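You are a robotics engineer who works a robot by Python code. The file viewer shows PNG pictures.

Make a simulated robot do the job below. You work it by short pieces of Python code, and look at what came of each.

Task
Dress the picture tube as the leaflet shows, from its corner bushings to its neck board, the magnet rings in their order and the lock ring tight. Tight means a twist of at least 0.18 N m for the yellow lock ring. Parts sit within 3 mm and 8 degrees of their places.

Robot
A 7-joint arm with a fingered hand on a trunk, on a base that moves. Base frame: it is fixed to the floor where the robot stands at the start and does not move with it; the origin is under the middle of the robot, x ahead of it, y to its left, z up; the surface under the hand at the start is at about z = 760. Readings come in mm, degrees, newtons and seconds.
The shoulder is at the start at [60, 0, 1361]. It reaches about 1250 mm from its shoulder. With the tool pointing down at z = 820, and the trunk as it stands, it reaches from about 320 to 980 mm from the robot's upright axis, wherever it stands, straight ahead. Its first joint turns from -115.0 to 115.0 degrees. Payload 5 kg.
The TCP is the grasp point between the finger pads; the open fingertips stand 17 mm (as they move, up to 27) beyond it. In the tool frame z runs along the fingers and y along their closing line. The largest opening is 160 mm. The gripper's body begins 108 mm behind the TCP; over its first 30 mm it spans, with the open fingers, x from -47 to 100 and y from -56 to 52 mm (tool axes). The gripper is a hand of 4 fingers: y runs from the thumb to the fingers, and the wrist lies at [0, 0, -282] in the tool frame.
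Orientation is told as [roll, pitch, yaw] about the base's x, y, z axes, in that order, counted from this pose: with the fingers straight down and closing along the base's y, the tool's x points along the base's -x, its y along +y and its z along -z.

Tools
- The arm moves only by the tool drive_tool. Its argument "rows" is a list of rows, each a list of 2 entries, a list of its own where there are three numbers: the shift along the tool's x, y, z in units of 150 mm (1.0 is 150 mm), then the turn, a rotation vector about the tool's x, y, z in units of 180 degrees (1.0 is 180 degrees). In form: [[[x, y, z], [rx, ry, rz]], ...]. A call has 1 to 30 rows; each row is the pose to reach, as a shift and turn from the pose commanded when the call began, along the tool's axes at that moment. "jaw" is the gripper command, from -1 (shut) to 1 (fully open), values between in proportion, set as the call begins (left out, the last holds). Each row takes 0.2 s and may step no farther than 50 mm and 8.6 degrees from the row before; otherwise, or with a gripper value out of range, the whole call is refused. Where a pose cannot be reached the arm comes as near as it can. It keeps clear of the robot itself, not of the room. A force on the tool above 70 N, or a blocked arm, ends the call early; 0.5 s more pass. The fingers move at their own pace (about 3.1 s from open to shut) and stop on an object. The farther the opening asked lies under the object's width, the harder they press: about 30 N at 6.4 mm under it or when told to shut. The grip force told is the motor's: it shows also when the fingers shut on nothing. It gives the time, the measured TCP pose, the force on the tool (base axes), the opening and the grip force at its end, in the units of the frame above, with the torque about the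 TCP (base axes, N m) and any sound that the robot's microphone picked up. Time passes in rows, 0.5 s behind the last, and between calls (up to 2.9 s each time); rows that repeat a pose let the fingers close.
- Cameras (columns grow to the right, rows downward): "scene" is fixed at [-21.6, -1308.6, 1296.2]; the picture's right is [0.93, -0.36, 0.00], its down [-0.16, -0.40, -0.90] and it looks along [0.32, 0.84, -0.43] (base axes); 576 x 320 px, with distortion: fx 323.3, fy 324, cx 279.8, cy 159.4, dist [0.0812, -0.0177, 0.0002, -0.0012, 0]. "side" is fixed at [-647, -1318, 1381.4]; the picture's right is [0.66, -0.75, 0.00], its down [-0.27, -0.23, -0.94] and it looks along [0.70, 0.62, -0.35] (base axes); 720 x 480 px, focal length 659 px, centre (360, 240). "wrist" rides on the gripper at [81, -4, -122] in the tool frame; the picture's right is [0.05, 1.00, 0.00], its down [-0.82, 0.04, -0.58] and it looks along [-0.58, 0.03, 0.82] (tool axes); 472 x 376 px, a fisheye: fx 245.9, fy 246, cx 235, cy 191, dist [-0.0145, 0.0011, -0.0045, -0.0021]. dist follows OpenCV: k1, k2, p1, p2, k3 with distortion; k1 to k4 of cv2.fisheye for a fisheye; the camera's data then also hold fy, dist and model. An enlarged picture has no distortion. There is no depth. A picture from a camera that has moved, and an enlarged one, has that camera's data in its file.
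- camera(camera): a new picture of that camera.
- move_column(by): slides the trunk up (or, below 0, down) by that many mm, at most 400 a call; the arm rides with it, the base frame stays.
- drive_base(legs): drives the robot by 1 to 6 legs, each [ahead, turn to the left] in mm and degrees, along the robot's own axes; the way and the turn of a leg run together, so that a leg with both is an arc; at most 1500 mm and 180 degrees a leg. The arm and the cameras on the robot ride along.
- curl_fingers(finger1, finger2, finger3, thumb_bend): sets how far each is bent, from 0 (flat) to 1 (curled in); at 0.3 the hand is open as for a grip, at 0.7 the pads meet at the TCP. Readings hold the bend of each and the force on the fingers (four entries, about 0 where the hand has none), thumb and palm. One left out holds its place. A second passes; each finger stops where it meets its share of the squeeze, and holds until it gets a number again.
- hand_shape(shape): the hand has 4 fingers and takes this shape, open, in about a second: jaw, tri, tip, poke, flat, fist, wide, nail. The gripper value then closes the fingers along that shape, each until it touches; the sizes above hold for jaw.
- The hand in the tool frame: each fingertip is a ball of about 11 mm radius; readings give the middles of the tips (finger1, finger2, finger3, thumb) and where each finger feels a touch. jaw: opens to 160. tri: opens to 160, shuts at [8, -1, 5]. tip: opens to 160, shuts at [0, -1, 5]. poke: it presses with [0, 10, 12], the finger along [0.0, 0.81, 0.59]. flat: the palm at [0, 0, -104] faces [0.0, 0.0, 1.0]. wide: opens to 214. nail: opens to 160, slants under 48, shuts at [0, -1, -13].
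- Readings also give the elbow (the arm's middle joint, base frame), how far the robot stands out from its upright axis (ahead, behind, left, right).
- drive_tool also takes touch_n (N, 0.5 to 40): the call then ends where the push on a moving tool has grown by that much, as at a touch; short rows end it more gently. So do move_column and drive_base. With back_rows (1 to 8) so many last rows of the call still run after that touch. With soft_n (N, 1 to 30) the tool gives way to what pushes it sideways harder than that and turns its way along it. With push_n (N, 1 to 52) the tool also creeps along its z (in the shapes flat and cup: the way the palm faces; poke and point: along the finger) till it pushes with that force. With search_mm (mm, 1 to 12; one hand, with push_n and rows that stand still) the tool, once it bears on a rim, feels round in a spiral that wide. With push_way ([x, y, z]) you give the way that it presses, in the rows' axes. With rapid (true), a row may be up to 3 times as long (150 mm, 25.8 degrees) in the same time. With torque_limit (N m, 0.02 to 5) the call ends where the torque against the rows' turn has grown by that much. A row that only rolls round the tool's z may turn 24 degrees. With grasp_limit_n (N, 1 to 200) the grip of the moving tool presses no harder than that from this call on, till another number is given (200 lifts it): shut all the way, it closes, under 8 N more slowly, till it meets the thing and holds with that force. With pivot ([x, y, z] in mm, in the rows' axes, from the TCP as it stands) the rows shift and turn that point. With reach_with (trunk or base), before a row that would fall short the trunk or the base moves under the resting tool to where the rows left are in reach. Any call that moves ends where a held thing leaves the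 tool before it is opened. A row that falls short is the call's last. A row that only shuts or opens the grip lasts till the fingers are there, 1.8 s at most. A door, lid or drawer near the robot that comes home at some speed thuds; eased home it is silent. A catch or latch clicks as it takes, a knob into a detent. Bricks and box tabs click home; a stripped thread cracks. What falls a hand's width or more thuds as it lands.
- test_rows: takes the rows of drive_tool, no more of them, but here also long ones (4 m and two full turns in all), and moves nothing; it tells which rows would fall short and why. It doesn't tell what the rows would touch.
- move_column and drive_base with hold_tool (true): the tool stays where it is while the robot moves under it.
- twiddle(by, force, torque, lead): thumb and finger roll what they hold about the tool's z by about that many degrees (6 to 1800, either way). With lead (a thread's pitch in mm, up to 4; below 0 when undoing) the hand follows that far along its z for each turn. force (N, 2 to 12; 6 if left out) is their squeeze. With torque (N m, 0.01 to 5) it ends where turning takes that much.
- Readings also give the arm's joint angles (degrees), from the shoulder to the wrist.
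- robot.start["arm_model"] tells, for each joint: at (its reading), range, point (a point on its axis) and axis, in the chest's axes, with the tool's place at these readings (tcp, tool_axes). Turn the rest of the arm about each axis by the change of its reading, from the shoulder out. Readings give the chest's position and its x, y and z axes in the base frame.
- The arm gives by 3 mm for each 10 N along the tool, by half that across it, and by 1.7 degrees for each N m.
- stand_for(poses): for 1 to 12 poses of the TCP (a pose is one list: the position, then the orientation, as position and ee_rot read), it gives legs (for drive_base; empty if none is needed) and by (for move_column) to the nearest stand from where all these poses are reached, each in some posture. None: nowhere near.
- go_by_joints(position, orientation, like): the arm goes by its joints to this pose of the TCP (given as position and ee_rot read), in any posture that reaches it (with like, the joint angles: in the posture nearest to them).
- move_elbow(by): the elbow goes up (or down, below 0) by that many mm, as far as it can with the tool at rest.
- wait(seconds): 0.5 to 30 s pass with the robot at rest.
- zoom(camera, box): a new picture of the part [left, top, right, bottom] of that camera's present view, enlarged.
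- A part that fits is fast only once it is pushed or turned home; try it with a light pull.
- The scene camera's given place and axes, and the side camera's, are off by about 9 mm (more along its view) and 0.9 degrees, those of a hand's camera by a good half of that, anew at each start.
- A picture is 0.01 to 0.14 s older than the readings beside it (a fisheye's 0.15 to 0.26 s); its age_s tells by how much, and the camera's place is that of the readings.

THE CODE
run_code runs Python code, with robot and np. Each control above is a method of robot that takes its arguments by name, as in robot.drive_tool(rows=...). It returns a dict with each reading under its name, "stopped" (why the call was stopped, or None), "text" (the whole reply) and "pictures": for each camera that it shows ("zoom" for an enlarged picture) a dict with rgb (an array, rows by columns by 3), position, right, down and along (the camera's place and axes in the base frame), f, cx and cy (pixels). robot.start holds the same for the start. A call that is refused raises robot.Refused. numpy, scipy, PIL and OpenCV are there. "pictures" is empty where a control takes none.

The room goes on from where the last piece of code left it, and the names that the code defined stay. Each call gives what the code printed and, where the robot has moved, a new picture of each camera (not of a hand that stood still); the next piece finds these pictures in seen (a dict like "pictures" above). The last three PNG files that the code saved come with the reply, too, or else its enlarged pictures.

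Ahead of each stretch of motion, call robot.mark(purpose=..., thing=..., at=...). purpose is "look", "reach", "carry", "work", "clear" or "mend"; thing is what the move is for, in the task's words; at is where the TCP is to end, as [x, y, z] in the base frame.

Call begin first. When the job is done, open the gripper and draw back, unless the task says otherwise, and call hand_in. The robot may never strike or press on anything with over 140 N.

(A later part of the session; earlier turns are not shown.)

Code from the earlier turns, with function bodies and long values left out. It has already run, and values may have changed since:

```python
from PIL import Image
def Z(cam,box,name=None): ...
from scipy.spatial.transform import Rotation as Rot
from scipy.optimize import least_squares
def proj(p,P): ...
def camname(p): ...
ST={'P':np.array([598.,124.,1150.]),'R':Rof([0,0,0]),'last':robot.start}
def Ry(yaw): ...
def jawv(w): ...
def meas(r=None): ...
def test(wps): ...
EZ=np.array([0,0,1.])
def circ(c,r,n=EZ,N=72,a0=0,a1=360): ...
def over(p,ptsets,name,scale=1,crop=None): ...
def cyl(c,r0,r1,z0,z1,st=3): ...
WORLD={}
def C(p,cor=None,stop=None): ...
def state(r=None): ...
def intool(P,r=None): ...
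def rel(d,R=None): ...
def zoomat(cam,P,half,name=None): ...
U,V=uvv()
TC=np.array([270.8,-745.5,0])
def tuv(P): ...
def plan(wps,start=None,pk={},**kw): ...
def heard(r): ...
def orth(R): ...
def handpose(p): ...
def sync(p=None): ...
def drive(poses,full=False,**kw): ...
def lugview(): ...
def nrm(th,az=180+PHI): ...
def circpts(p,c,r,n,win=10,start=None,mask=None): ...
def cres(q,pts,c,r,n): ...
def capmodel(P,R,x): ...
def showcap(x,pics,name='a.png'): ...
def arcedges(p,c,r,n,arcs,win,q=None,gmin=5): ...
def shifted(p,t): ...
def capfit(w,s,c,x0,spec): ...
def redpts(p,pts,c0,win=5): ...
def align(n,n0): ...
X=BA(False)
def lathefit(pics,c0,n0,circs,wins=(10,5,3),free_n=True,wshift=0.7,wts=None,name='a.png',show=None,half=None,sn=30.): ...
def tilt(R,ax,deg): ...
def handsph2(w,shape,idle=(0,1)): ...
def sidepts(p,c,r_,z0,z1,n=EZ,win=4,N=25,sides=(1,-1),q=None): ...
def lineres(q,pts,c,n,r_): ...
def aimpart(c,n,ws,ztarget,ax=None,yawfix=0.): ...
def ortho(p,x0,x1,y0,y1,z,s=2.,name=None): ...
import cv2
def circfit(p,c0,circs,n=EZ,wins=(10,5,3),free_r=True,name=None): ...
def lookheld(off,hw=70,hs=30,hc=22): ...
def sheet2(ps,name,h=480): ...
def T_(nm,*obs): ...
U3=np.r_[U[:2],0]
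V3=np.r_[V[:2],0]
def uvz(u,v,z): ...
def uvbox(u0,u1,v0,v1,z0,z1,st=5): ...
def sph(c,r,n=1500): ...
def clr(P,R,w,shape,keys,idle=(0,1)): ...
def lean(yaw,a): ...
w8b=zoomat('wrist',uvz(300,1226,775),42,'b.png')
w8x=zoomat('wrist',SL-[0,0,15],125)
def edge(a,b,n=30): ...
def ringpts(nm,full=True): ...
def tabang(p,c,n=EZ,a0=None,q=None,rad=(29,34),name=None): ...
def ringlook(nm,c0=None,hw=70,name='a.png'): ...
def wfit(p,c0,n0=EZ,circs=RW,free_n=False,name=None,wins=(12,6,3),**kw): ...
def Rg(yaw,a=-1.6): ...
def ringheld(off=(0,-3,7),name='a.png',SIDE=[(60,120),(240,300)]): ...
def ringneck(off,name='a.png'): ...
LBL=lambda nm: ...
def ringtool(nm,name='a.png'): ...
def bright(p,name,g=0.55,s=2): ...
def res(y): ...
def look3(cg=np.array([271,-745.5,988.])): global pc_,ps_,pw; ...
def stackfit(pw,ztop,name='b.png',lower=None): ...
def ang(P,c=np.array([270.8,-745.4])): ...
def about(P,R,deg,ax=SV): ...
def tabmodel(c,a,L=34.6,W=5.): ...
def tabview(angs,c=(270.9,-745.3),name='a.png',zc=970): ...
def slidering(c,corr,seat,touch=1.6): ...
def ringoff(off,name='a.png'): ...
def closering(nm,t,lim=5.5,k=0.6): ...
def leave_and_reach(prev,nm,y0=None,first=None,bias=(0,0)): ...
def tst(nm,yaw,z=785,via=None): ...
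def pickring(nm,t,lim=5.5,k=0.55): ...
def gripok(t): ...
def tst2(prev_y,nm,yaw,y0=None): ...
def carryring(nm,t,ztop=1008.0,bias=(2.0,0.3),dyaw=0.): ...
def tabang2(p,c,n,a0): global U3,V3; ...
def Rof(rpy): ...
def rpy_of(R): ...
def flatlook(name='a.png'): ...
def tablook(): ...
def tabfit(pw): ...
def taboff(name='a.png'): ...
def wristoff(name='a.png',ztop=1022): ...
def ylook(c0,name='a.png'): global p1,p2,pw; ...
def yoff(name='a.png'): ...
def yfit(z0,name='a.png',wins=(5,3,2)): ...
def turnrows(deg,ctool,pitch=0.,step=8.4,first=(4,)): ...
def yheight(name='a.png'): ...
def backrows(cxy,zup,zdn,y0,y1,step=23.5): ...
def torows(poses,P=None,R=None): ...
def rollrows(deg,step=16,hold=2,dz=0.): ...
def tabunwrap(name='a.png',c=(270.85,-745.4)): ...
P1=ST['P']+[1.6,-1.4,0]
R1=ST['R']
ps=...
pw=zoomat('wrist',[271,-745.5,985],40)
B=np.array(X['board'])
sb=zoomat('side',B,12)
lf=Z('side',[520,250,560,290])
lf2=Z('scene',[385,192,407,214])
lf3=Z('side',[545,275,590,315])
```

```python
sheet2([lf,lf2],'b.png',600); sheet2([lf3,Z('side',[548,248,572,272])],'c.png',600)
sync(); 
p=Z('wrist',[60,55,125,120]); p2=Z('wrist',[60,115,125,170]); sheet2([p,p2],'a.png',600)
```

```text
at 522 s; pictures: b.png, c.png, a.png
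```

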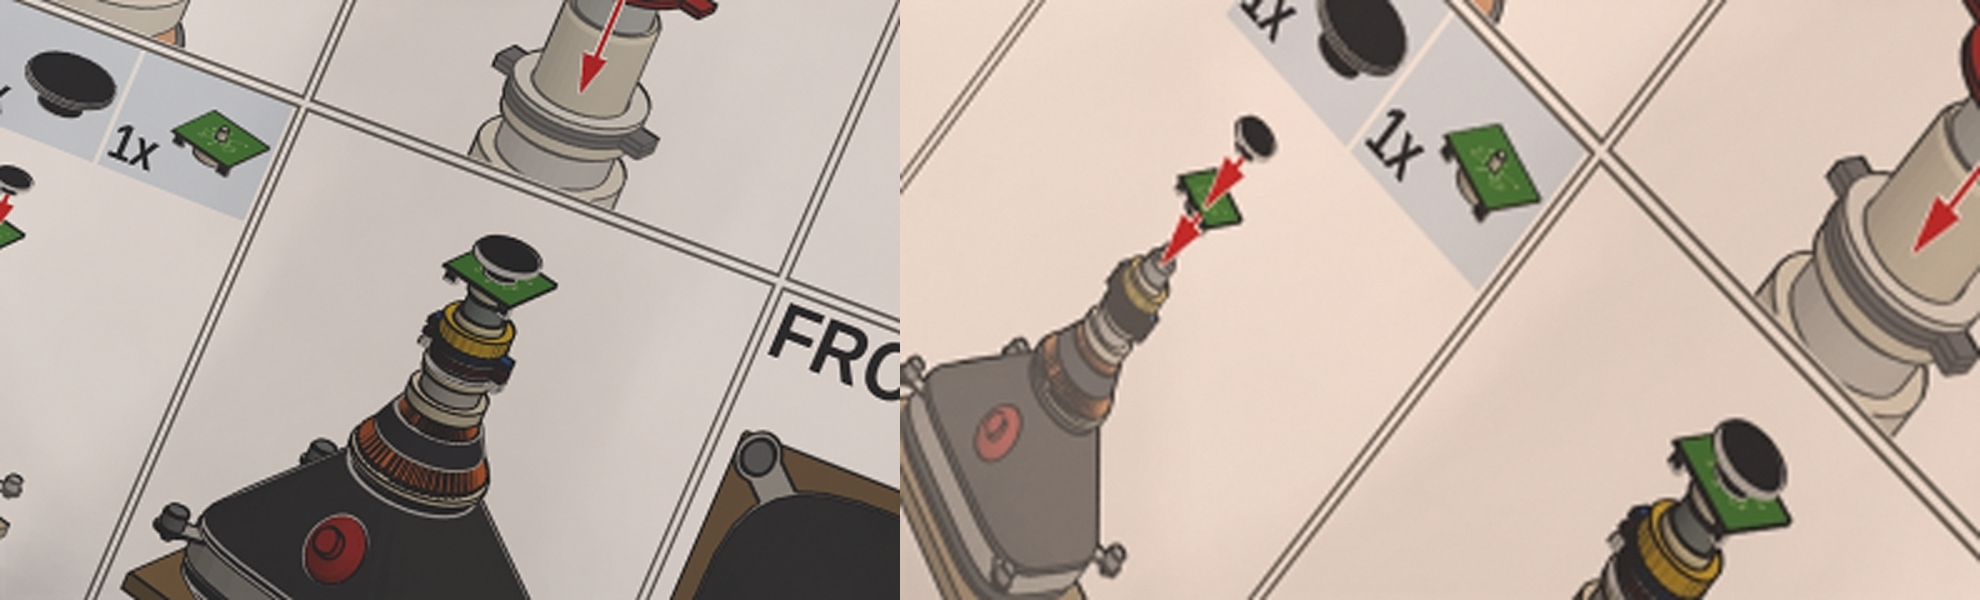

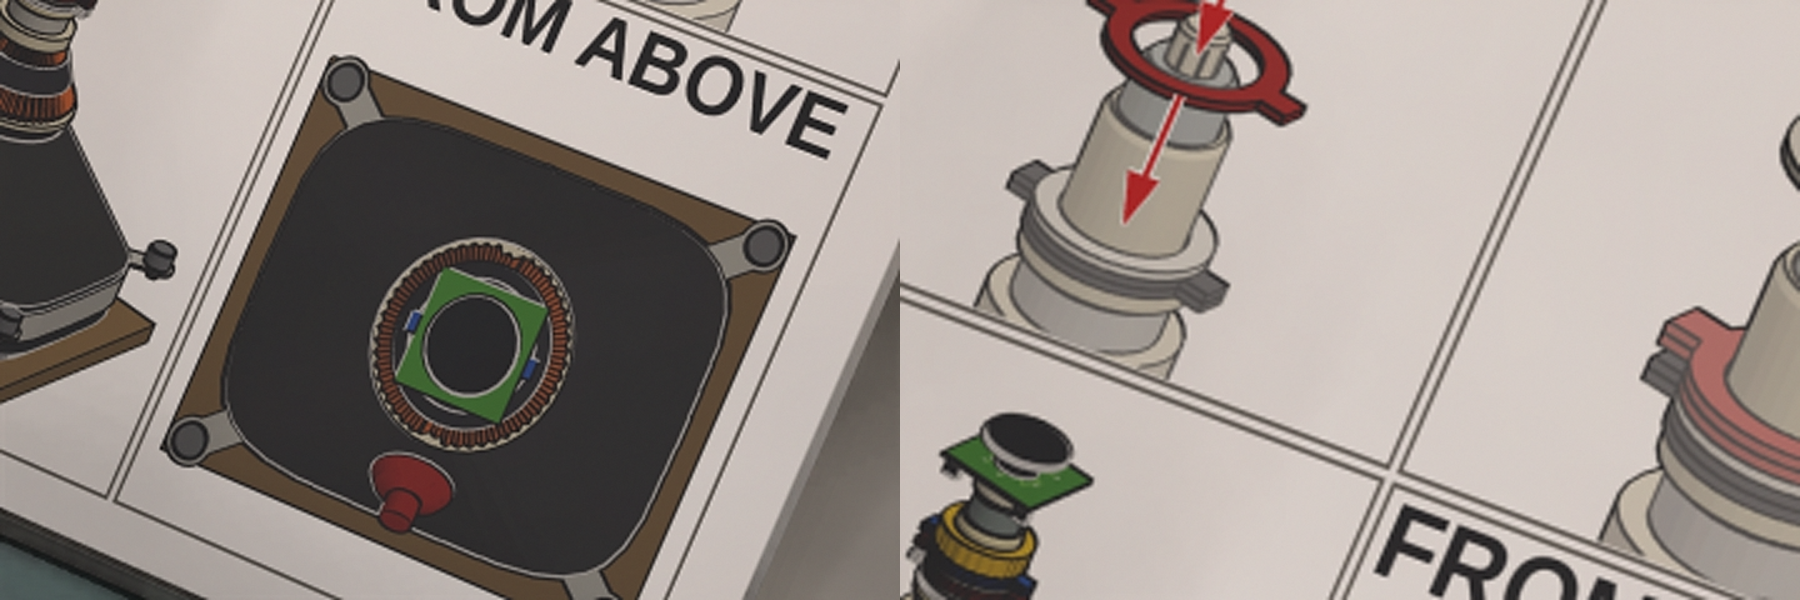

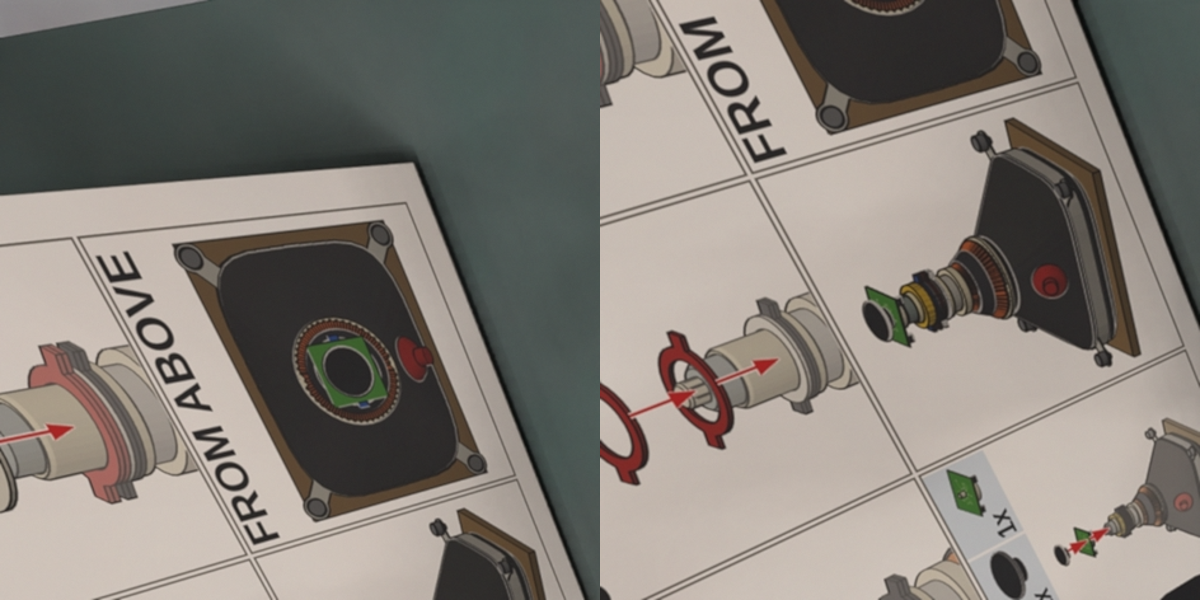

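```python
i1=Z('side',[528,254,542,266]); i2=Z('scene',[395,194,403,202]); i3=Z('wrist',[95,162,107,174]); i4=Z('side',[547,262,561,274])
def enh(p,s=480):
    im=p['rgb'].astype(np.float32); return {'rgb':np.clip(im*1.5,0,255).astype(np.uint8)}
print([p['rgb'].shape for p in (i1,i2,i3,i4)])
sheet2([enh(i1),enh(i2),enh(i3),enh(i4)],'a.png',420)
# the real board, straight from above, U to the right and V up
q=C(w8b); us=np.arange(-34,34,0.125); Pp=B[None,None]+us[None,:,None]*U3+us[::-1][:,None,None]*V3
uv=proj(q,Pp.reshape(-1,3)).astype(np.float32); realb=cv2.remap(w8b['rgb'],uv[:,0].reshape(len(us),-1),uv[:,1].reshape(len(us),-1),cv2.INTER_CUBIC); Image.fromarray(realb).save('b.png')
```

```text
[(480, 720, 3), (320, 576, 3), (472, 472, 3), (480, 720, 3)]
at 522 s; pictures: b.png
```

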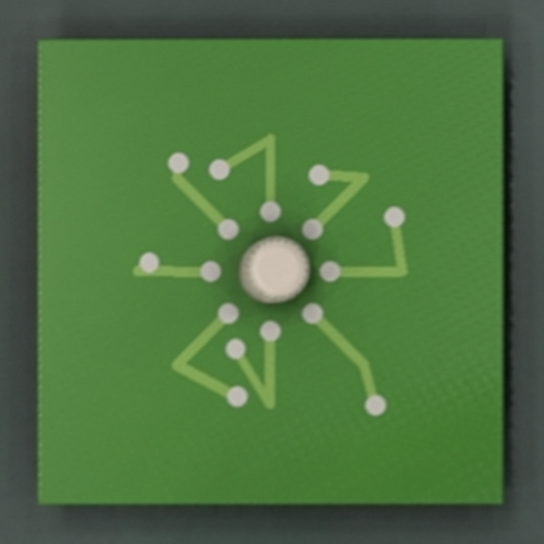

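```python
sheet2([enh(i1),enh(i2)],'a.png',480); sheet2([enh(i3),enh(i4)],'b.png',480)
```

```text
at 522 s; pictures: a.png, b.png
```

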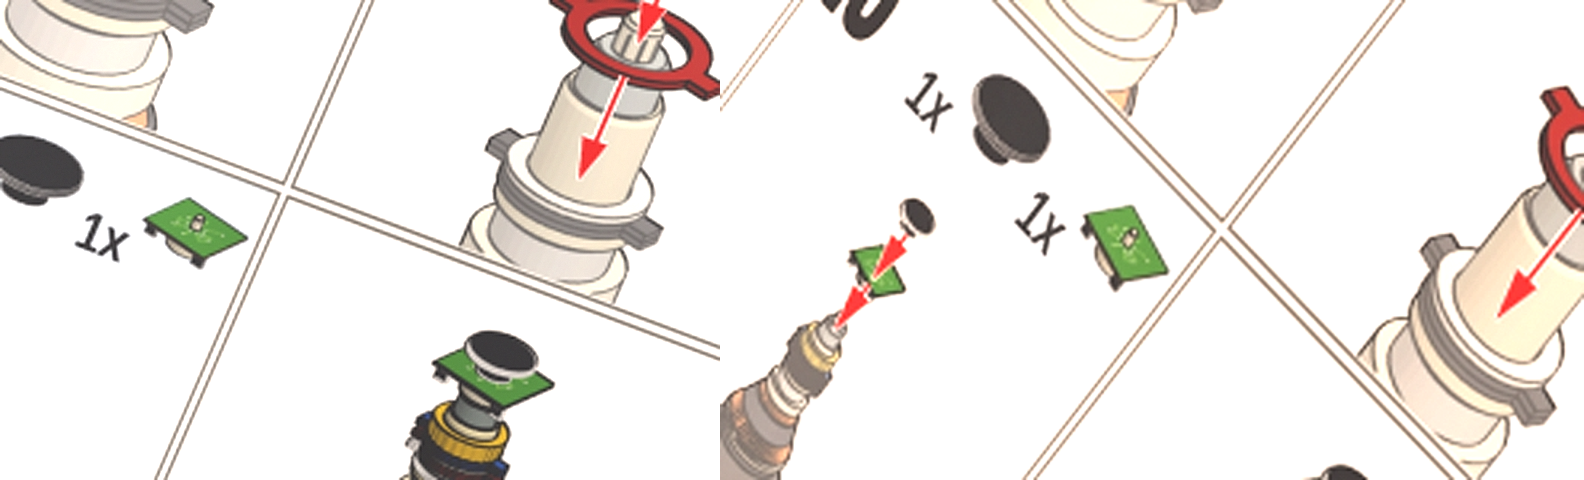

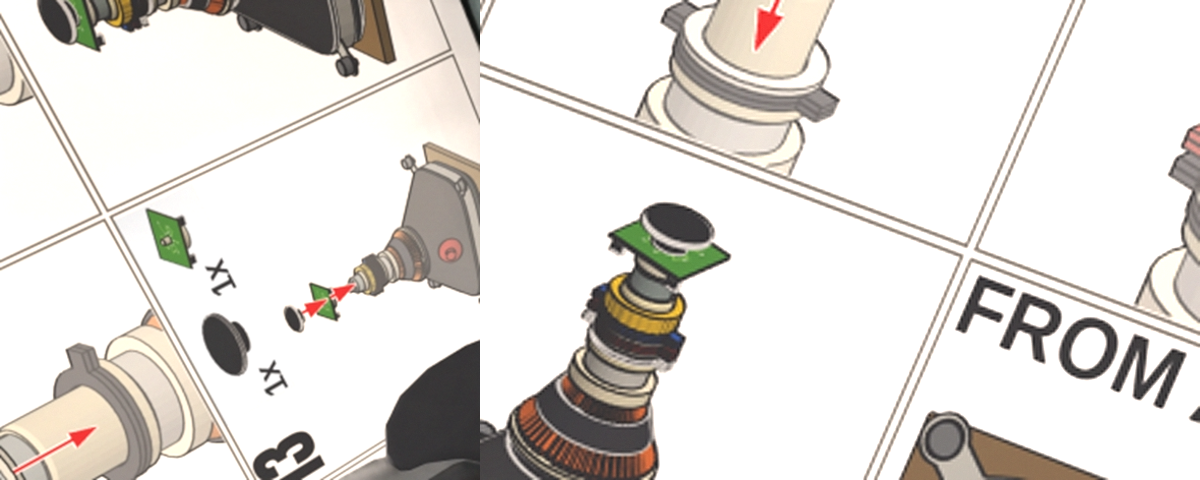

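```python
def avg(cam,box,n=6): return np.mean([Z(cam,box)['rgb'].astype(np.float32) for _ in range(n)],0)
A1=avg('side',[528,254,542,266]); A2=avg('scene',[395,194,403,202])
dst=np.float32([[39,40],[503,40],[503,504],[39,504]])
outs=[]
for A_,src in ((A1,[[144,219],[189,198.5],[247,236.5],[203,257.5]]),(A2,[[243.5,140.7],[275,137],[298,181.3],[267,185.5]])):
    H=cv2.getPerspectiveTransform(np.float32(src),dst); w=cv2.warpPerspective(A_,H,(544,544),flags=cv2.INTER_CUBIC); g=w[...,0]+0.5*w[...,1]+0.5*w[...,2]
    g=g-np.median(g[100:440,100:440]); outs.append(g)
rb=realb.astype(np.float32); g=rb[...,0]+0.5*rb[...,1]+0.5*rb[...,2]; g=g-cv2.medianBlur(np.clip(g/2,0,255).astype(np.uint8),101)*2.; g=np.clip(g,0,None)
yy,xx=np.mgrid[:544,:544]; rr_=np.hypot(xx-271,yy-272); g[rr_<42]=0; g[rr_>200]=0; gb=cv2.GaussianBlur(g,(0,0),12)
mask=(rr_>75)&(rr_<200)&~((np.abs((xx-271)*0.45+(yy-272)*0.89)<70)&((xx-271)*0.89-(yy-272)*0.45>0))
for o in outs: print([round(float(max(np.corrcoef(np.roll(np.rot90(gb,k),(dy,dx),(0,1))[mask],np.clip(o,-5,40)[mask])[0,1] for dx in range(-16,17,8) for dy in range(-16,17,8))),2) for k in range(4)])
f=lambda g,s:{'rgb':np.repeat(np.clip(60+g*s,0,255).astype(np.uint8)[...,None],3,2)}
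sheet2([f(outs[0],3.5),f(outs[1],3.5),f(gb,3)],'a.png',500)
```

```text
[0.9, 0.34, 0.37, 0.27]
[0.89, 0.38, 0.4, 0.34]
at 522 s; pictures: a.png
```

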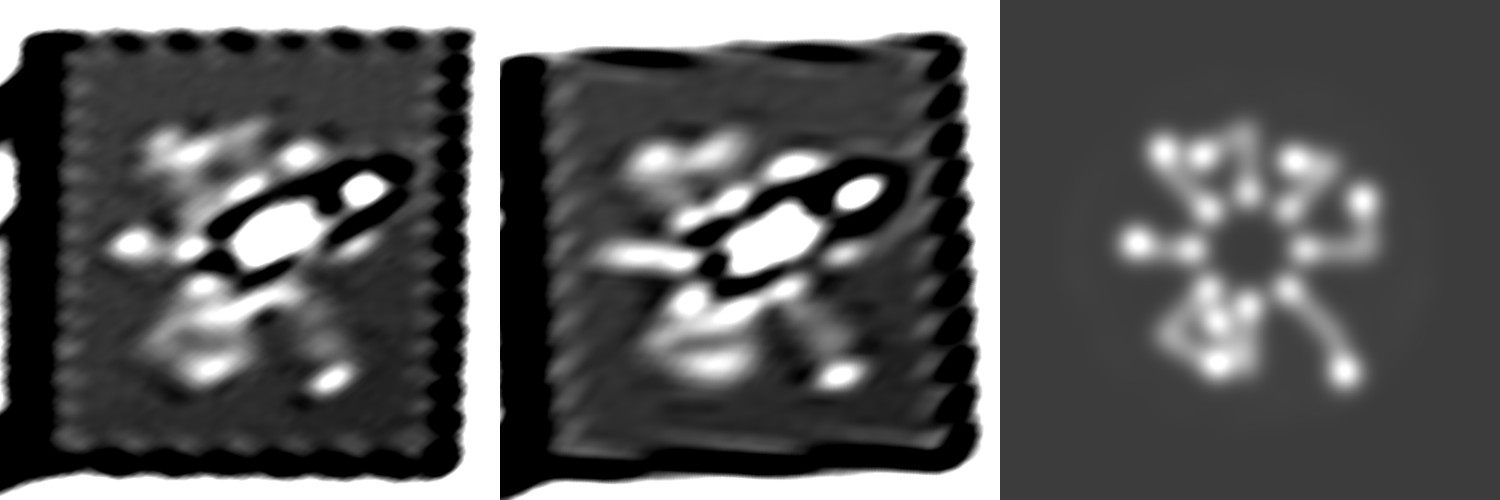

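```python
WORLD['yellow']=cyl(np.r_[270.85,-745.4],25.5,25.5,983,994)
for yaw in range(-140,-49,10):
    print(yaw,clr(np.r_[B[:2],774],Ry(yaw),20,'nail',['stack','bulb','sockets','wall','wall2']))
i=ortho(w8x,640,900,280,520,775,3.,'a.png')
print(tuv(np.array([WORLD['sockets'].min(0),WORLD['sockets'].max(0)][0])))
S_=WORLD['sockets']; uv_=np.c_[(S_[:,:2]-TC)@U,(S_[:,:2]-TC)@V,S_[:,2]]; hi=uv_[uv_[:,2]>795]; print(hi.min(0),hi.max(0), uv_[uv_[:,2]<=795].max(0))
```

```text
-140 {'stack': 33.1, 'bulb': 66.7, 'sockets': 3.1, 'wall': 37.2, 'wall2': 39.0}
-130 {'stack': 47.6, 'bulb': 62.5, 'sockets': 2.9, 'wall': 28.7, 'wall2': 30.6}
-120 {'stack': 64.9, 'bulb': 58.4, 'sockets': -1.4, 'wall': 24.2, 'wall2': 26.1}
-110 {'stack': 82.4, 'bulb': 50.9, 'sockets': -6.0, 'wall': 23.6, 'wall2': 25.5}
-100 {'stack': 90.4, 'bulb': 39.5, 'sockets': -10.7, 'wall': 26.5, 'wall2': 28.4}
-90 {'stack': 91.1, 'bulb': 28.9, 'sockets': -10.9, 'wall': 23.7, 'wall2': 25.4}
-80 {'stack': 93.2, 'bulb': 20.1, 'sockets': -6.5, 'wall': 23.9, 'wall2': 25.7}
-70 {'stack': 95.5, 'bulb': 14.1, 'sockets': -1.9, 'wall': 28.0, 'wall2': 30.0}
-60 {'stack': 87.2, 'bulb': 11.6, 'sockets': 6.5, 'wall': 36.0, 'wall2': 37.9}
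-50 {'stack': 79.1, 'bulb': 12.2, 'sockets': 17.2, 'wall': 47.2, 'wall2': 49.2}
[ 179.71 1084.69  760.  ]
Traceback (most recent call last):
  File "code273", line 6, in <module>
    S_=WORLD['sockets']; uv_=np.c_[(S_[:,:2]-TC)@U,(S_[:,:2]-TC)@V,S_[:,2]]; hi=uv_[uv_[:,2]>795]; print(hi.min(0),hi.max(0), uv_[uv_[:,2]<=795].max(0))
                                    ~~~~~~~~^~~
ValueError: operands could not be broadcast together with shapes (6922,2) (3,)
at 522 s; pictures: a.png
```

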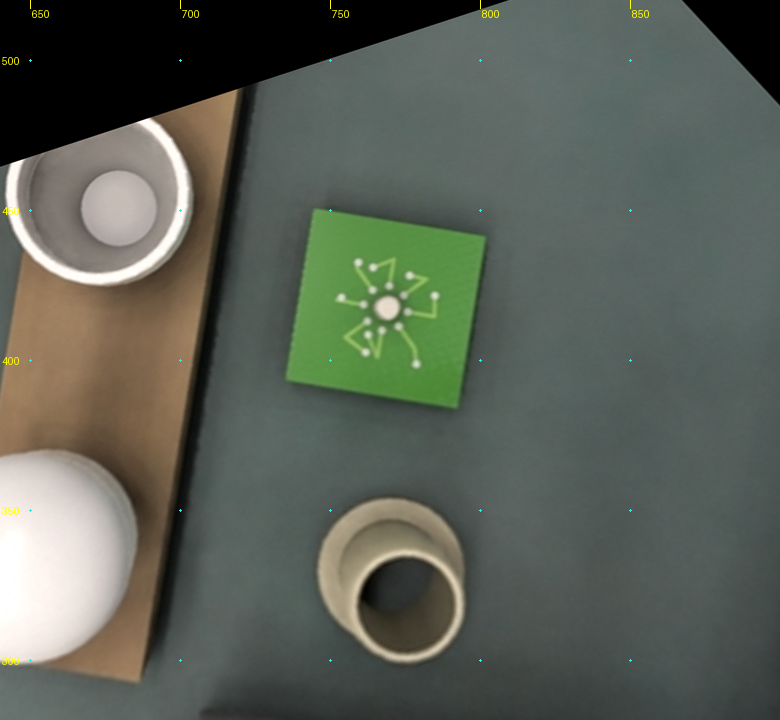

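```python
for yaw in range(-50,-9,8):
    print(yaw,clr(np.r_[B[:2],774],Ry(yaw),20,'nail',['stack','bulb','sockets','wall','wall2']))
yb=-38; Rb=Rg(yb,-0.3); Pb=np.r_[B[:2],0]-Rb@np.array([0,-1.3,0]); Pb[2]=812
wps=[(uvz(30,110,1080),Ry(-262)),(uvz(175,720,1070),Ry(-140)),(uvz(270,1150,1000),Ry(-58)),(Pb+[-3,-6,95],Ry(-40)),(Pb+[0,0,20],Rb),(Pb,Rb)]
ps=plan(wps,pk=dict(v=49,w=8.5,acc=16,vend=4),w=20,skip=('table',),lim=45)
print([(p.round().tolist()) for p,_ in ps[27:]])
print(test(ps[1::2]+[ps[-1]]))
```

```text
-50 {'stack': 79.1, 'bulb': 12.2, 'sockets': 17.2, 'wall': 47.2, 'wall2': 49.2}
-42 {'stack': 74.1, 'bulb': 14.2, 'sockets': 21.5, 'wall': 58.6, 'wall2': 60.6}
-34 {'stack': 70.2, 'bulb': 18.9, 'sockets': 26.5, 'wall': 71.8, 'wall2': 73.7}
-26 {'stack': 67.5, 'bulb': 25.4, 'sockets': 32.0, 'wall': 86.5, 'wall2': 88.4}
-18 {'stack': 65.9, 'bulb': 33.3, 'sockets': 24.8, 'wall': 92.3, 'wall2': 94.2}
-10 {'stack': 65.1, 'bulb': 42.1, 'sockets': 14.7, 'wall': 91.7, 'wall2': 93.7}
35 rows {'neck': (29.8, 0, [0.0, 21.0, -12.0]), 'bulb': (28.7, 126, [5.0, -68.0, -58.0]), 'sockets': (32.0, 126, [5.0, -47.0, -22.0]), 'board': (31.9, 126, [0.0, -23.0, -14.0])}
[[711.0, 311.0, 1006.0], [729.0, 350.0, 988.0], [746.0, 378.0, 954.0], [761.0, 403.0, 916.0], [768.0, 415.0, 871.0], [769.0, 418.0, 835.0], [770.0, 418.0, 816.0], [770.0, 418.0, 812.0]]
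every row is in reach
fingertips at the last pose, as now bent (base frame): [[826.0, 533.0, 827.0], [797.0, 447.0, 818.0], [873.0, 496.0, 826.0], [749.0, 386.0, 820.0]]
at 522 s; pictures: scene, wrist, side
```

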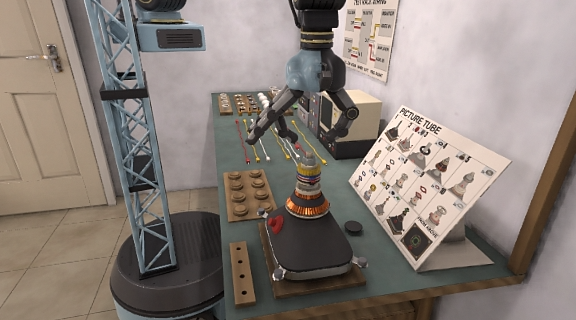

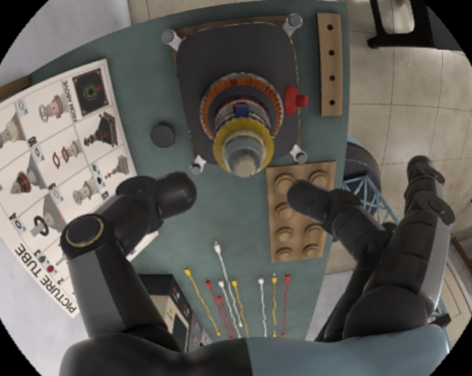

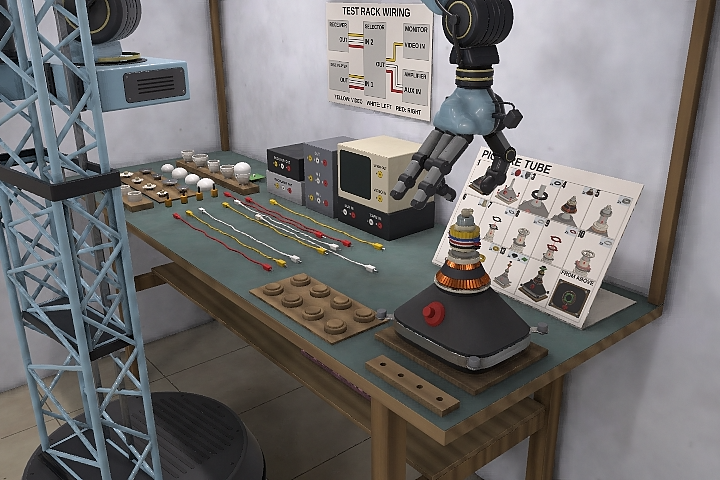

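```python
yb=-34; Rb=Rg(yb,-0.3); Pb=np.r_[B[:2],0]-Rb@np.array([0,-1.3,0]); Pb[2]=812
wps=[(uvz(30,110,1075),Ry(-264)),(uvz(175,720,1060),Ry(-150)),(uvz(268,1120,1010),Ry(-72)),(Pb+[-6,-12,140],Ry(-50))]
ps=plan(wps,pk=dict(v=49.5,w=8.5,acc=20,vend=14),w=20,skip=('table',),lim=45)
t=test(ps) if len(ps)<=30 else 'long'; print(t)
if t.startswith('every'):
    robot.mark(purpose='reach',thing='neck board',at=[Pb[0],Pb[1],774])
    r=drive(ps,jaw=jawv(16)); state(); print(r['joint angles'])
    sync(); pw=zoomat('wrist',B,50)
    sq=lambda c,a=0,h=29:np.vstack([edge(np.array(c)+Rot.from_euler('z',a+90*k,degrees=True).apply(h*(U3+V3)),np.array(c)+Rot.from_euler('z',a+90*k+90,degrees=True).apply(h*(U3+V3)),20) for k in range(4)])
    over(pw,[sq(B),circ(B+EZ*8,4.2,N=20)],'a.png',1.5)
```

```text
30 rows {'neck': (29.6, 0, [0.0, 21.0, -12.0])}
every row is in reach
fingertips at the last pose, as now bent (base frame): [[843.0, 507.0, 966.0], [797.0, 430.0, 958.0], [881.0, 461.0, 965.0], [737.0, 380.0, 960.0]]
t 528.9 pos [764.6, 402.2, 952.2] rot [-0.2, 0.1, -50.4] F [-0.1, -0.7, 0.5] T [0.05, -0.03, 0.0] w 16.6 g 0.0 | stopped: None
   meas-cmd [ 1.07 -4.23  0.2 ]
bend [0.02, 0.71, 0.01, 0.56] ff [0.1, 0.0, 0.0, 0.0, 0.1, 0.1] tips [[30.5, 122.9, -12.5], [0.2, 18.1, -12.2], [-29.6, 125.4, -15.1], [0.5, -21.2, -14.5]] cmd [763.53 406.43 952.  ] [  0.   0. -50.]
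[-23.6, 63.6, 10.6, 73.3, -13.5, 44.5, -1.5]
at 529 s; pictures: scene, wrist, side, a.png
```

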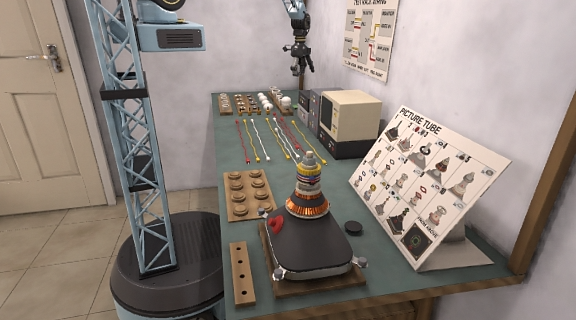

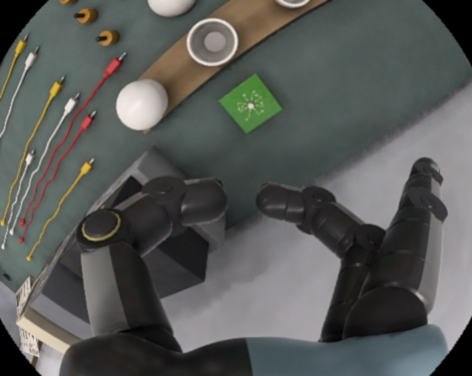

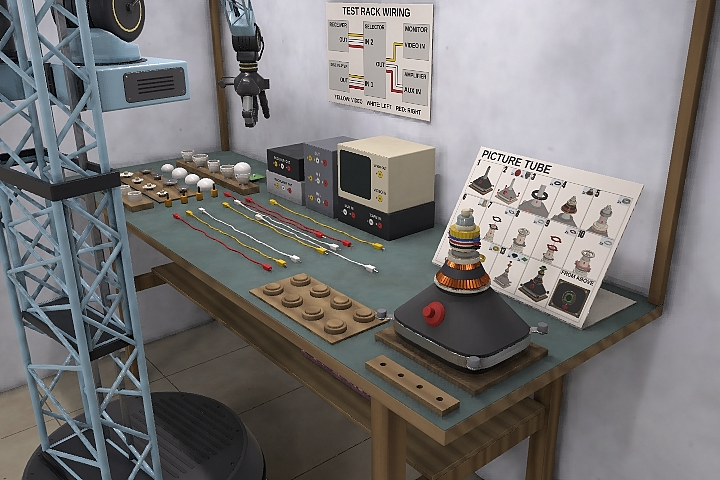

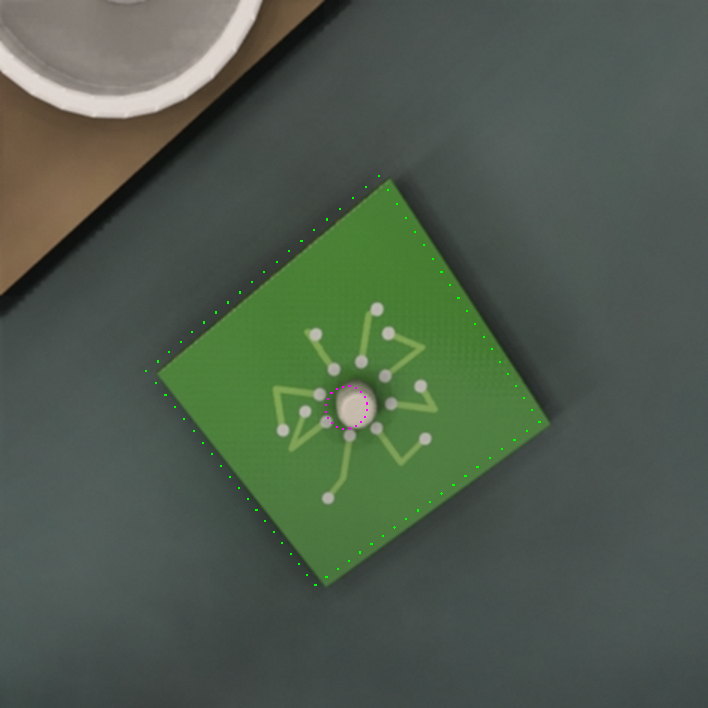

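```python
BQ=np.c_[U3,V3,EZ]
def bpts(c,Rq,h=29.,n=24):
    t=np.linspace(-0.9,0.9,n)*h; P=[];N=[]
    for k in range(4):
        a=np.radians(90*k); nn=np.array([np.cos(a),np.sin(a),0]); tt=np.array([-np.sin(a),np.cos(a),0])
        P.append(c+(h*nn+np.outer(t,tt))@Rq.T); N.append(np.tile(Rq@nn,(n,1)))
    return np.vstack(P),np.vstack(N)
def boardfit(pics,c0,R0_=None,wins=(6,3,1.5,1),tilt=3.,wshift=0.7,name='a.png',h=29.,zs=20.):
    R0_=BQ if R0_ is None else R0_; c0=np.array(c0,float); multi=len(pics)>1
    un=lambda y:(c0+y[:3],Rot.from_rotvec(np.radians(y[3:6])).as_matrix()@R0_)
    Q=lambda p,y: shifted(p,y[6:9]) if (camname(p)=='wrist' and multi) else C(p)
    G=[]
    for p in pics:
        im=cv2.GaussianBlur(p['rgb'].astype(np.float32),(0,0),0.8); G.append(im[...,1]-0.35*im[...,0]-0.65*im[...,2])
    y=np.zeros(9)
    for win in wins:
        c,Rq=un(y); P,N=bpts(c,Rq,h); data=[]
        for p,g in zip(pics,G):
            q=Q(p,y); uv=proj(q,P); T=np.cross(Rq[:,2],N); tv=proj(q,P+T)-uv; nv=np.c_[tv[:,1],-tv[:,0]]; nv/=np.linalg.norm(nv,axis=1)[:,None]
            nv*=np.sign(((proj(q,P+N)-uv)*nv).sum(1))[:,None]; px=p['f']/np.dot(c-p['position'],p['along']); w=max(3,win*px)
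            s=np.arange(-w-3,w+3.01,0.25); S=(uv[:,None]+s[None,:,None]*nv[:,None]).astype(np.float32)
            v=cv2.remap(g,S[...,0],S[...,1],cv2.INTER_LINEAR); d=np.gradient(v,axis=1); d[:,:12]=0; d[:,-12:]=0; j=d.argmin(1); i=np.arange(len(P))
            inn=v[i,np.clip(j-12,0,len(s)-1)]; out=v[i,np.clip(j+12,0,len(s)-1)]; ref=np.percentile(inn,80)
            ok=(inn>0.6*ref)&(inn-out>0.35*ref)&(j>12)&(j<len(s)-13)
            data.append((ok,S[i,j],nv,px))
        def f(y):
            c,Rq=un(y); P,N=bpts(c,Rq,h)
            return np.concatenate([(((proj(Q(p,y),P)-e)*nv).sum(1)/px/0.2)[ok] for p,(ok,e,nv,px) in zip(pics,data)]+[y[3:5]/tilt*3,y[6:9]/wshift*3,y[:2]/20,y[2:3]/zs])
        o=least_squares(f,y,loss='cauchy'); y=o.x
    c,Rq=un(y)
    if name:
        S=Image.new('RGB',(520*len(pics),520))
        for i,p in enumerate(pics):
            q=dict(Q(p,y)); q['rgb']=(255*(p['rgb']/255.)**0.75).astype(np.uint8); u,v=proj(q,c-EZ*6)[0]; hh=52*q['f']/np.dot(c-q['position'],q['along'])
            S.paste(over(q,[bpts(c,Rq,h,12)[0],circ(c+Rq[:,2]*8,4.2,Rq[:,2],N=16)],None,260/hh,crop=(u-hh,v-hh,u+hh,v+hh)),(i*520,0))
        S.save(name)
    e=Rot.from_matrix(Rq@BQ.T).as_rotvec()*57.3
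    print('board',c,'tilt/yaw',e,'ws',y[6:9],'n',[int(d[0].sum()) for d in data],'mad',round(float(np.median(np.abs(o.fun)))*0.2,2))
    return c,Rq,y[6:9]
c,Rq,_=boardfit([pw],B,tilt=0.1,zs=0.01)
Pb=np.r_[c[:2],0]-Rb@np.array([0,-1.3,0])+[-0.5,2,0]; Pb[2]=793
ps=plan([(Pb+[0,0,70],Ry(-36)),(Pb+[0,0,20],Rb),(Pb,Rb)],pk=dict(v=45,acc=18,vend=3),w=16,lim=30)
r=drive(ps); state()
sync(); pw=zoomat('wrist',B,75); c,Rq,_=boardfit([pw],c,tilt=1); print('tool',intool(c),meas()[0])
```

```text
board [770.64 418.57 774.6 ] tilt/yaw [-0.01 -0.01  0.11] ws [0. 0. 0.] n [96] mad 0.12
6 rows {'bulb': (25.8, 14, [5.0, -66.0, -58.0]), 'board': (12.2, 14, [0.0, -21.0, -14.0])}
t 530.6 pos [772.0, 420.2, 792.4] rot [0.3, -0.2, -34.2] F [0.0, -0.1, 0.4] T [-0.02, -0.01, 0.01] w 16.5 g 0.1 | stopped: None
   meas-cmd [ 1.13 -1.45 -0.6 ]
bend [0.02, 0.71, 0.01, 0.56] ff [0.0, 0.1, 0.1, 0.1, 0.0, 0.0] tips [[30.5, 122.9, -12.5], [0.2, 18.1, -12.2], [-29.6, 125.4, -15.1], [0.5, -21.2, -14.5]] cmd [770.87 421.65 793.  ] [  0.3   0.  -34. ]
board [769.85 415.82 775.47] tilt/yaw [ 0.06 -0.01 -0.07] ws [0. 0. 0.] n [46] mad 0.01
tool [ 1.27 -5.79 17.99] [774.04 419.85 793.5 ]
at 531 s; pictures: scene, wrist, side, a.png
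```

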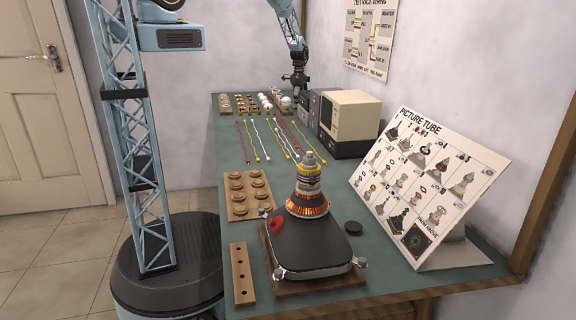

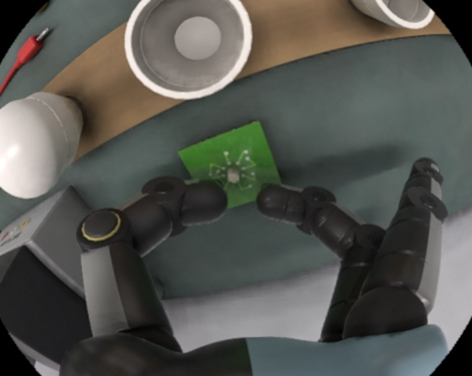

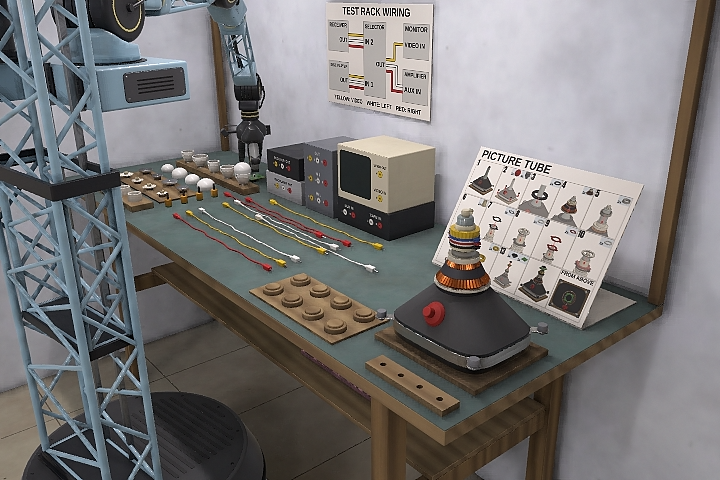

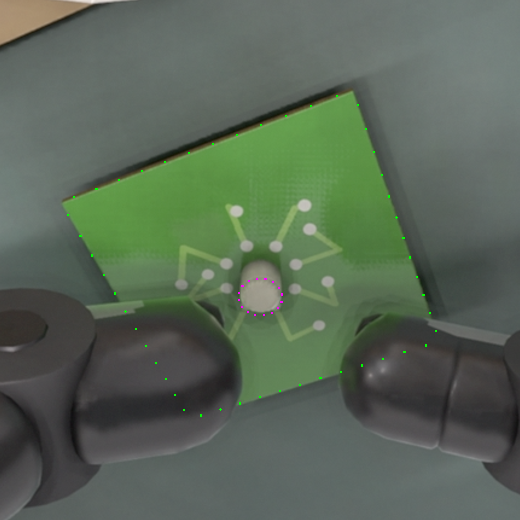

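```python
Pm,Rm=meas(); d=Rm@np.array([1.07,-4.5,18.0]); print(d)
P1=ST['P']+np.r_[d[:2]*0.8,0]; R1=ST['R']
r=drive([(ST['P']+0.6*(P1-ST['P'])+[0,0,-4],R1),(P1+[0,0,-10],R1),(P1+[0,0,-14],R1),(P1+[0,0,-15],R1)],touch_n=3); state()
sync(); pw=zoomat('wrist',c,80); c,Rq,_=boardfit([pw],c,tilt=1); print('tool',intool(c),meas()[0])
```

```text
[ -3.29  -3.07 -18.03]
t 531.8 pos [771.4, 418.9, 777.4] rot [0.3, -0.2, -34.3] F [-0.1, -0.2, -0.5] T [-0.02, -0.01, 0.01] w 16.5 g 0.1 | stopped: None
   meas-cmd [ 3.17 -0.29 -0.6 ]
bend [0.02, 0.71, 0.01, 0.56] ff [0.0, 0.0, 0.1, 0.1, 0.0, 0.1] tips [[30.5, 122.9, -12.5], [0.2, 18.1, -12.2], [-29.6, 125.4, -15.1], [0.5, -21.2, -14.5]] cmd [768.23 419.19 778.  ] [  0.3   0.  -34. ]
board [769.28 416.31 774.94] tilt/yaw [0.05 0.09 0.04] ws [0. 0. 0.] n [49] mad 0.03
tool [ 0.62 -3.58  2.84] [771.8  418.91 777.8 ]
at 532 s; pictures: scene, wrist, side, a.png
```

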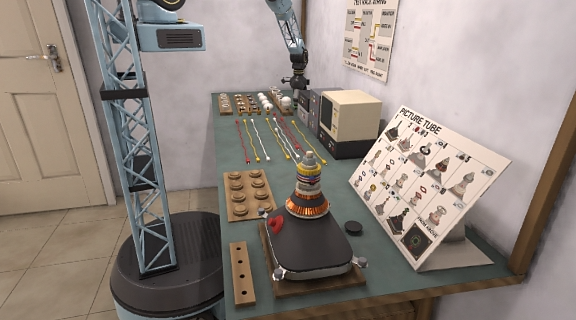

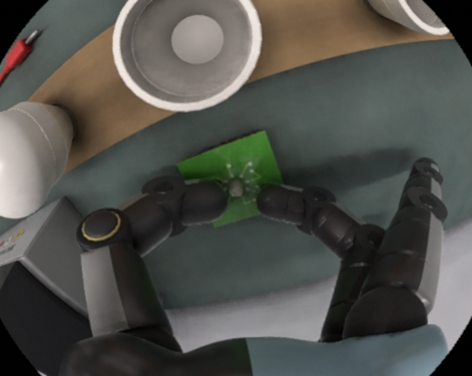

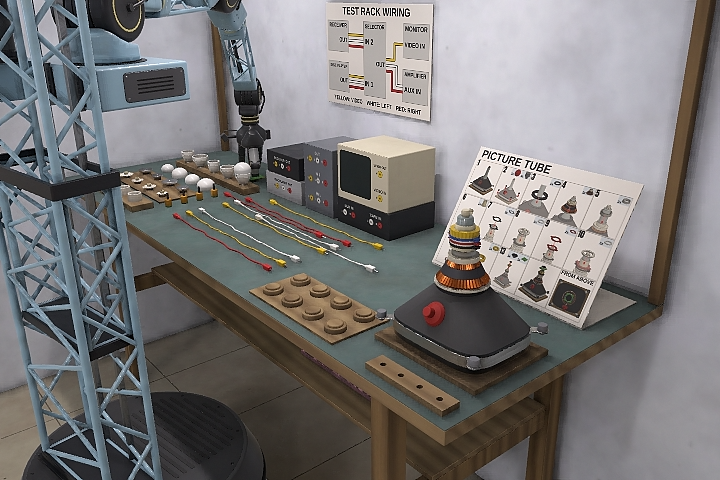

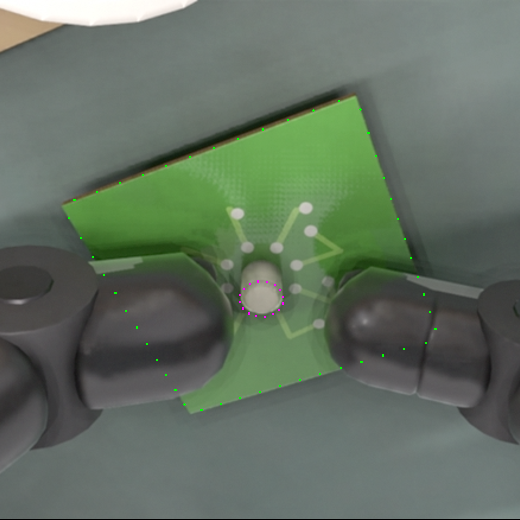

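```python
P1=ST['P']+ST['R']@np.array([0.4,-2.1,0]); R1=ST['R']
r=drive([(P1+[0,0,-d_],R1) for d_ in (0.8,2.2,3.4,4.6,5.8,7)],touch_n=2.5); state(); print(r.get('touch'))
sync(); pw=zoomat('wrist',c,80); c,Rq,_=boardfit([pw],c,tilt=1); print('tool',intool(c),meas()[0])
```

```text
t 533.8 pos [771.4, 417.7, 773.1] rot [0.3, -0.2, -34.3] F [-0.6, -0.9, 2.6] T [-0.01, 0.03, 0.0] w 16.1 g 0.1 | stopped: stopped in row 6: the force on the tool changed by as much as was asked; the commanded pose now lies on the row's line, as far along as the tool got
   meas-cmd [4.67 0.03 0.  ]
bend [0.02, 0.71, 0.01, 0.57] ff [0.0, 0.0, 0.1, 0.0, 2.1, 0.1] tips [[30.5, 122.9, -12.5], [0.2, 18.1, -12.2], [-29.6, 125.4, -15.1], [0.5, -21.2, -14.5]] cmd [766.73 417.67 773.1 ] [  0.3   0.  -34. ]
[None, None, None, [-0.1, -21.0, -0.9]]
board [768.9  417.01 776.74] tilt/yaw [-0.03 -0.07 -0.06] ws [0. 0. 0.] n [51] mad 0.04
tool [ 1.02 -2.51 -2.02] [771.18 418.51 774.75]
at 534 s; pictures: scene, wrist, side, a.png
```

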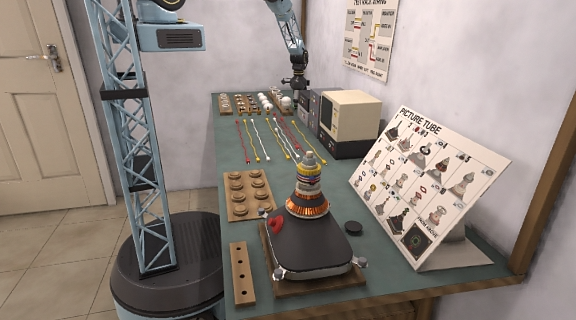

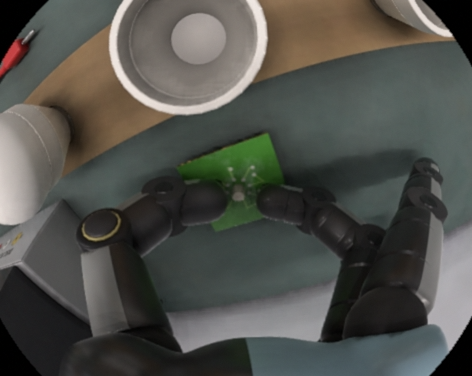

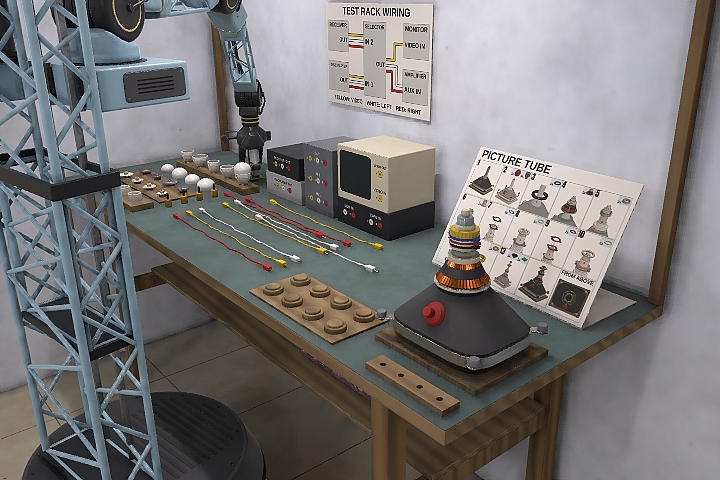

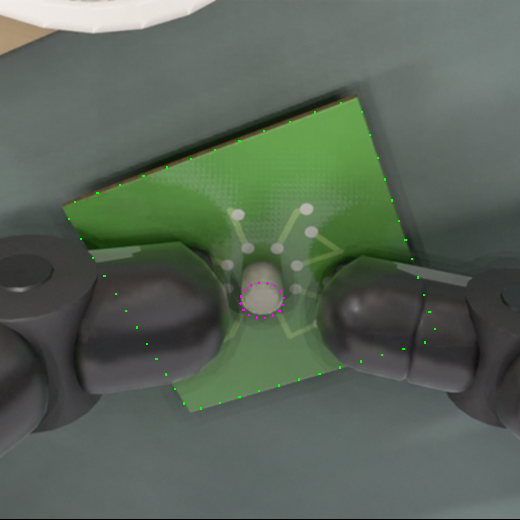

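```python
P1=ST['P']+ST['R']@np.array([0.3,-0.4,0]); R1=ST['R']
r=drive([(P1,R1)]*3,jaw=-1,grasp_limit_n=8); state(); print(r.get('touch'))
sync(); pw=zoomat('wrist',c,80); c,Rq,_=boardfit([pw],c,tilt=3); print('tool',intool(c),meas()[0])
```

```text
t 535.3 pos [770.6, 418.6, 772.5] rot [0.3, -0.2, -34.3] F [0.0, -0.1, 0.8] T [-0.02, 0.04, -0.01] w 3.2 g 5.2 | stopped: None
['mean force: [0.33, 0.3, 1.16]']
   meas-cmd [ 4.34  1.09 -0.6 ]
bend [0.08, 0.74, 0.11, 0.86] ff [0.0, 3.6, 0.0, 0.1, 3.2, 0.0] tips [[28.9, 117.0, -8.4], [-0.6, 10.4, -12.1], [-29.1, 113.6, -6.5], [0.7, -14.7, -13.6]] cmd [766.26 417.51 773.1 ] [  0.3   0.  -34. ]
[None, [0.8, 3.0, -8.1], None, [0.9, -5.1, -7.8]]
board [767.09 417.06 775.84] tilt/yaw [0.25 0.06 1.3 ] ws [0. 0. 0.] n [49] mad 0.02
tool [ 1.31 -1.42 -2.25] [768.99 417.5  773.61]
at 535 s; pictures: scene, wrist, side, a.png
```

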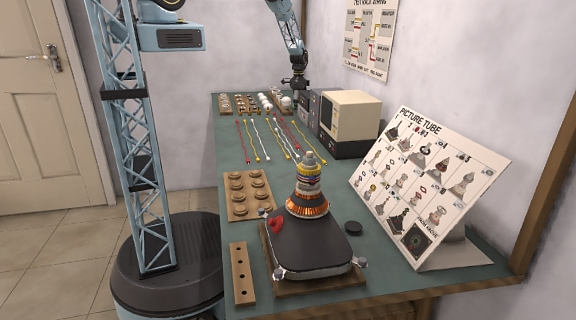

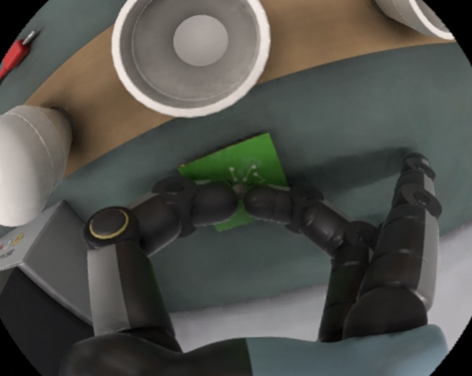

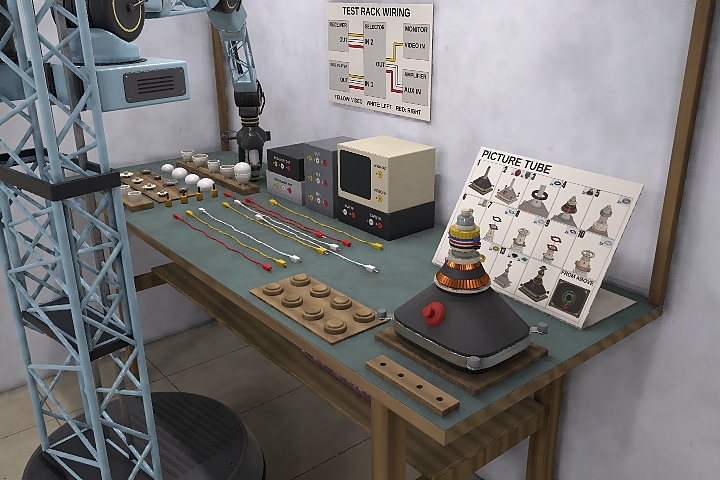

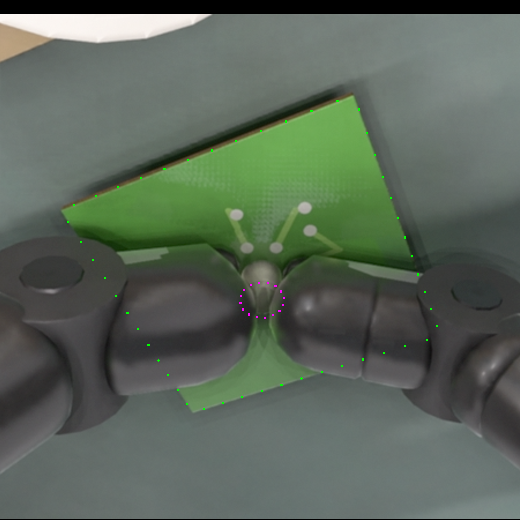

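```python
r=drive([rel([0,0,-0.2])]*2,grasp_limit_n=9); state(); print(r.get('touch'))
sync(); pw=zoomat('wrist',c,80); c,Rq,_=boardfit([pw],c,tilt=3); print('tool',intool(c),meas()[0])
```

```text
t 535.9 pos [770.4, 418.2, 772.3] rot [0.3, -0.2, -34.3] F [0.4, 0.5, 3.1] T [-0.02, 0.01, 0.03] w 3.2 g 4.8 | stopped: None
   meas-cmd [ 4.14  0.69 -0.6 ]
bend [0.15, 0.74, 0.15, 0.86] ff [0.0, 4.4, 0.0, 0.1, 4.1, 0.0] tips [[30.4, 109.9, -2.4], [-0.3, 11.1, -12.1], [-29.7, 107.9, -3.3], [0.7, -14.7, -13.6]] cmd [766.26 417.51 772.9 ] [  0.3   0.  -34. ]
[None, [1.1, 2.5, -10.0], None, [0.3, -5.6, -8.5]]
board [766.95 416.71 775.73] tilt/yaw [ 0.28 -0.07  1.28] ws [0. 0. 0.] n [49] mad 0.02
tool [ 1.3  -1.4  -2.32] [768.83 417.14 773.42]
at 536 s; pictures: scene, wrist, side, a.png
```

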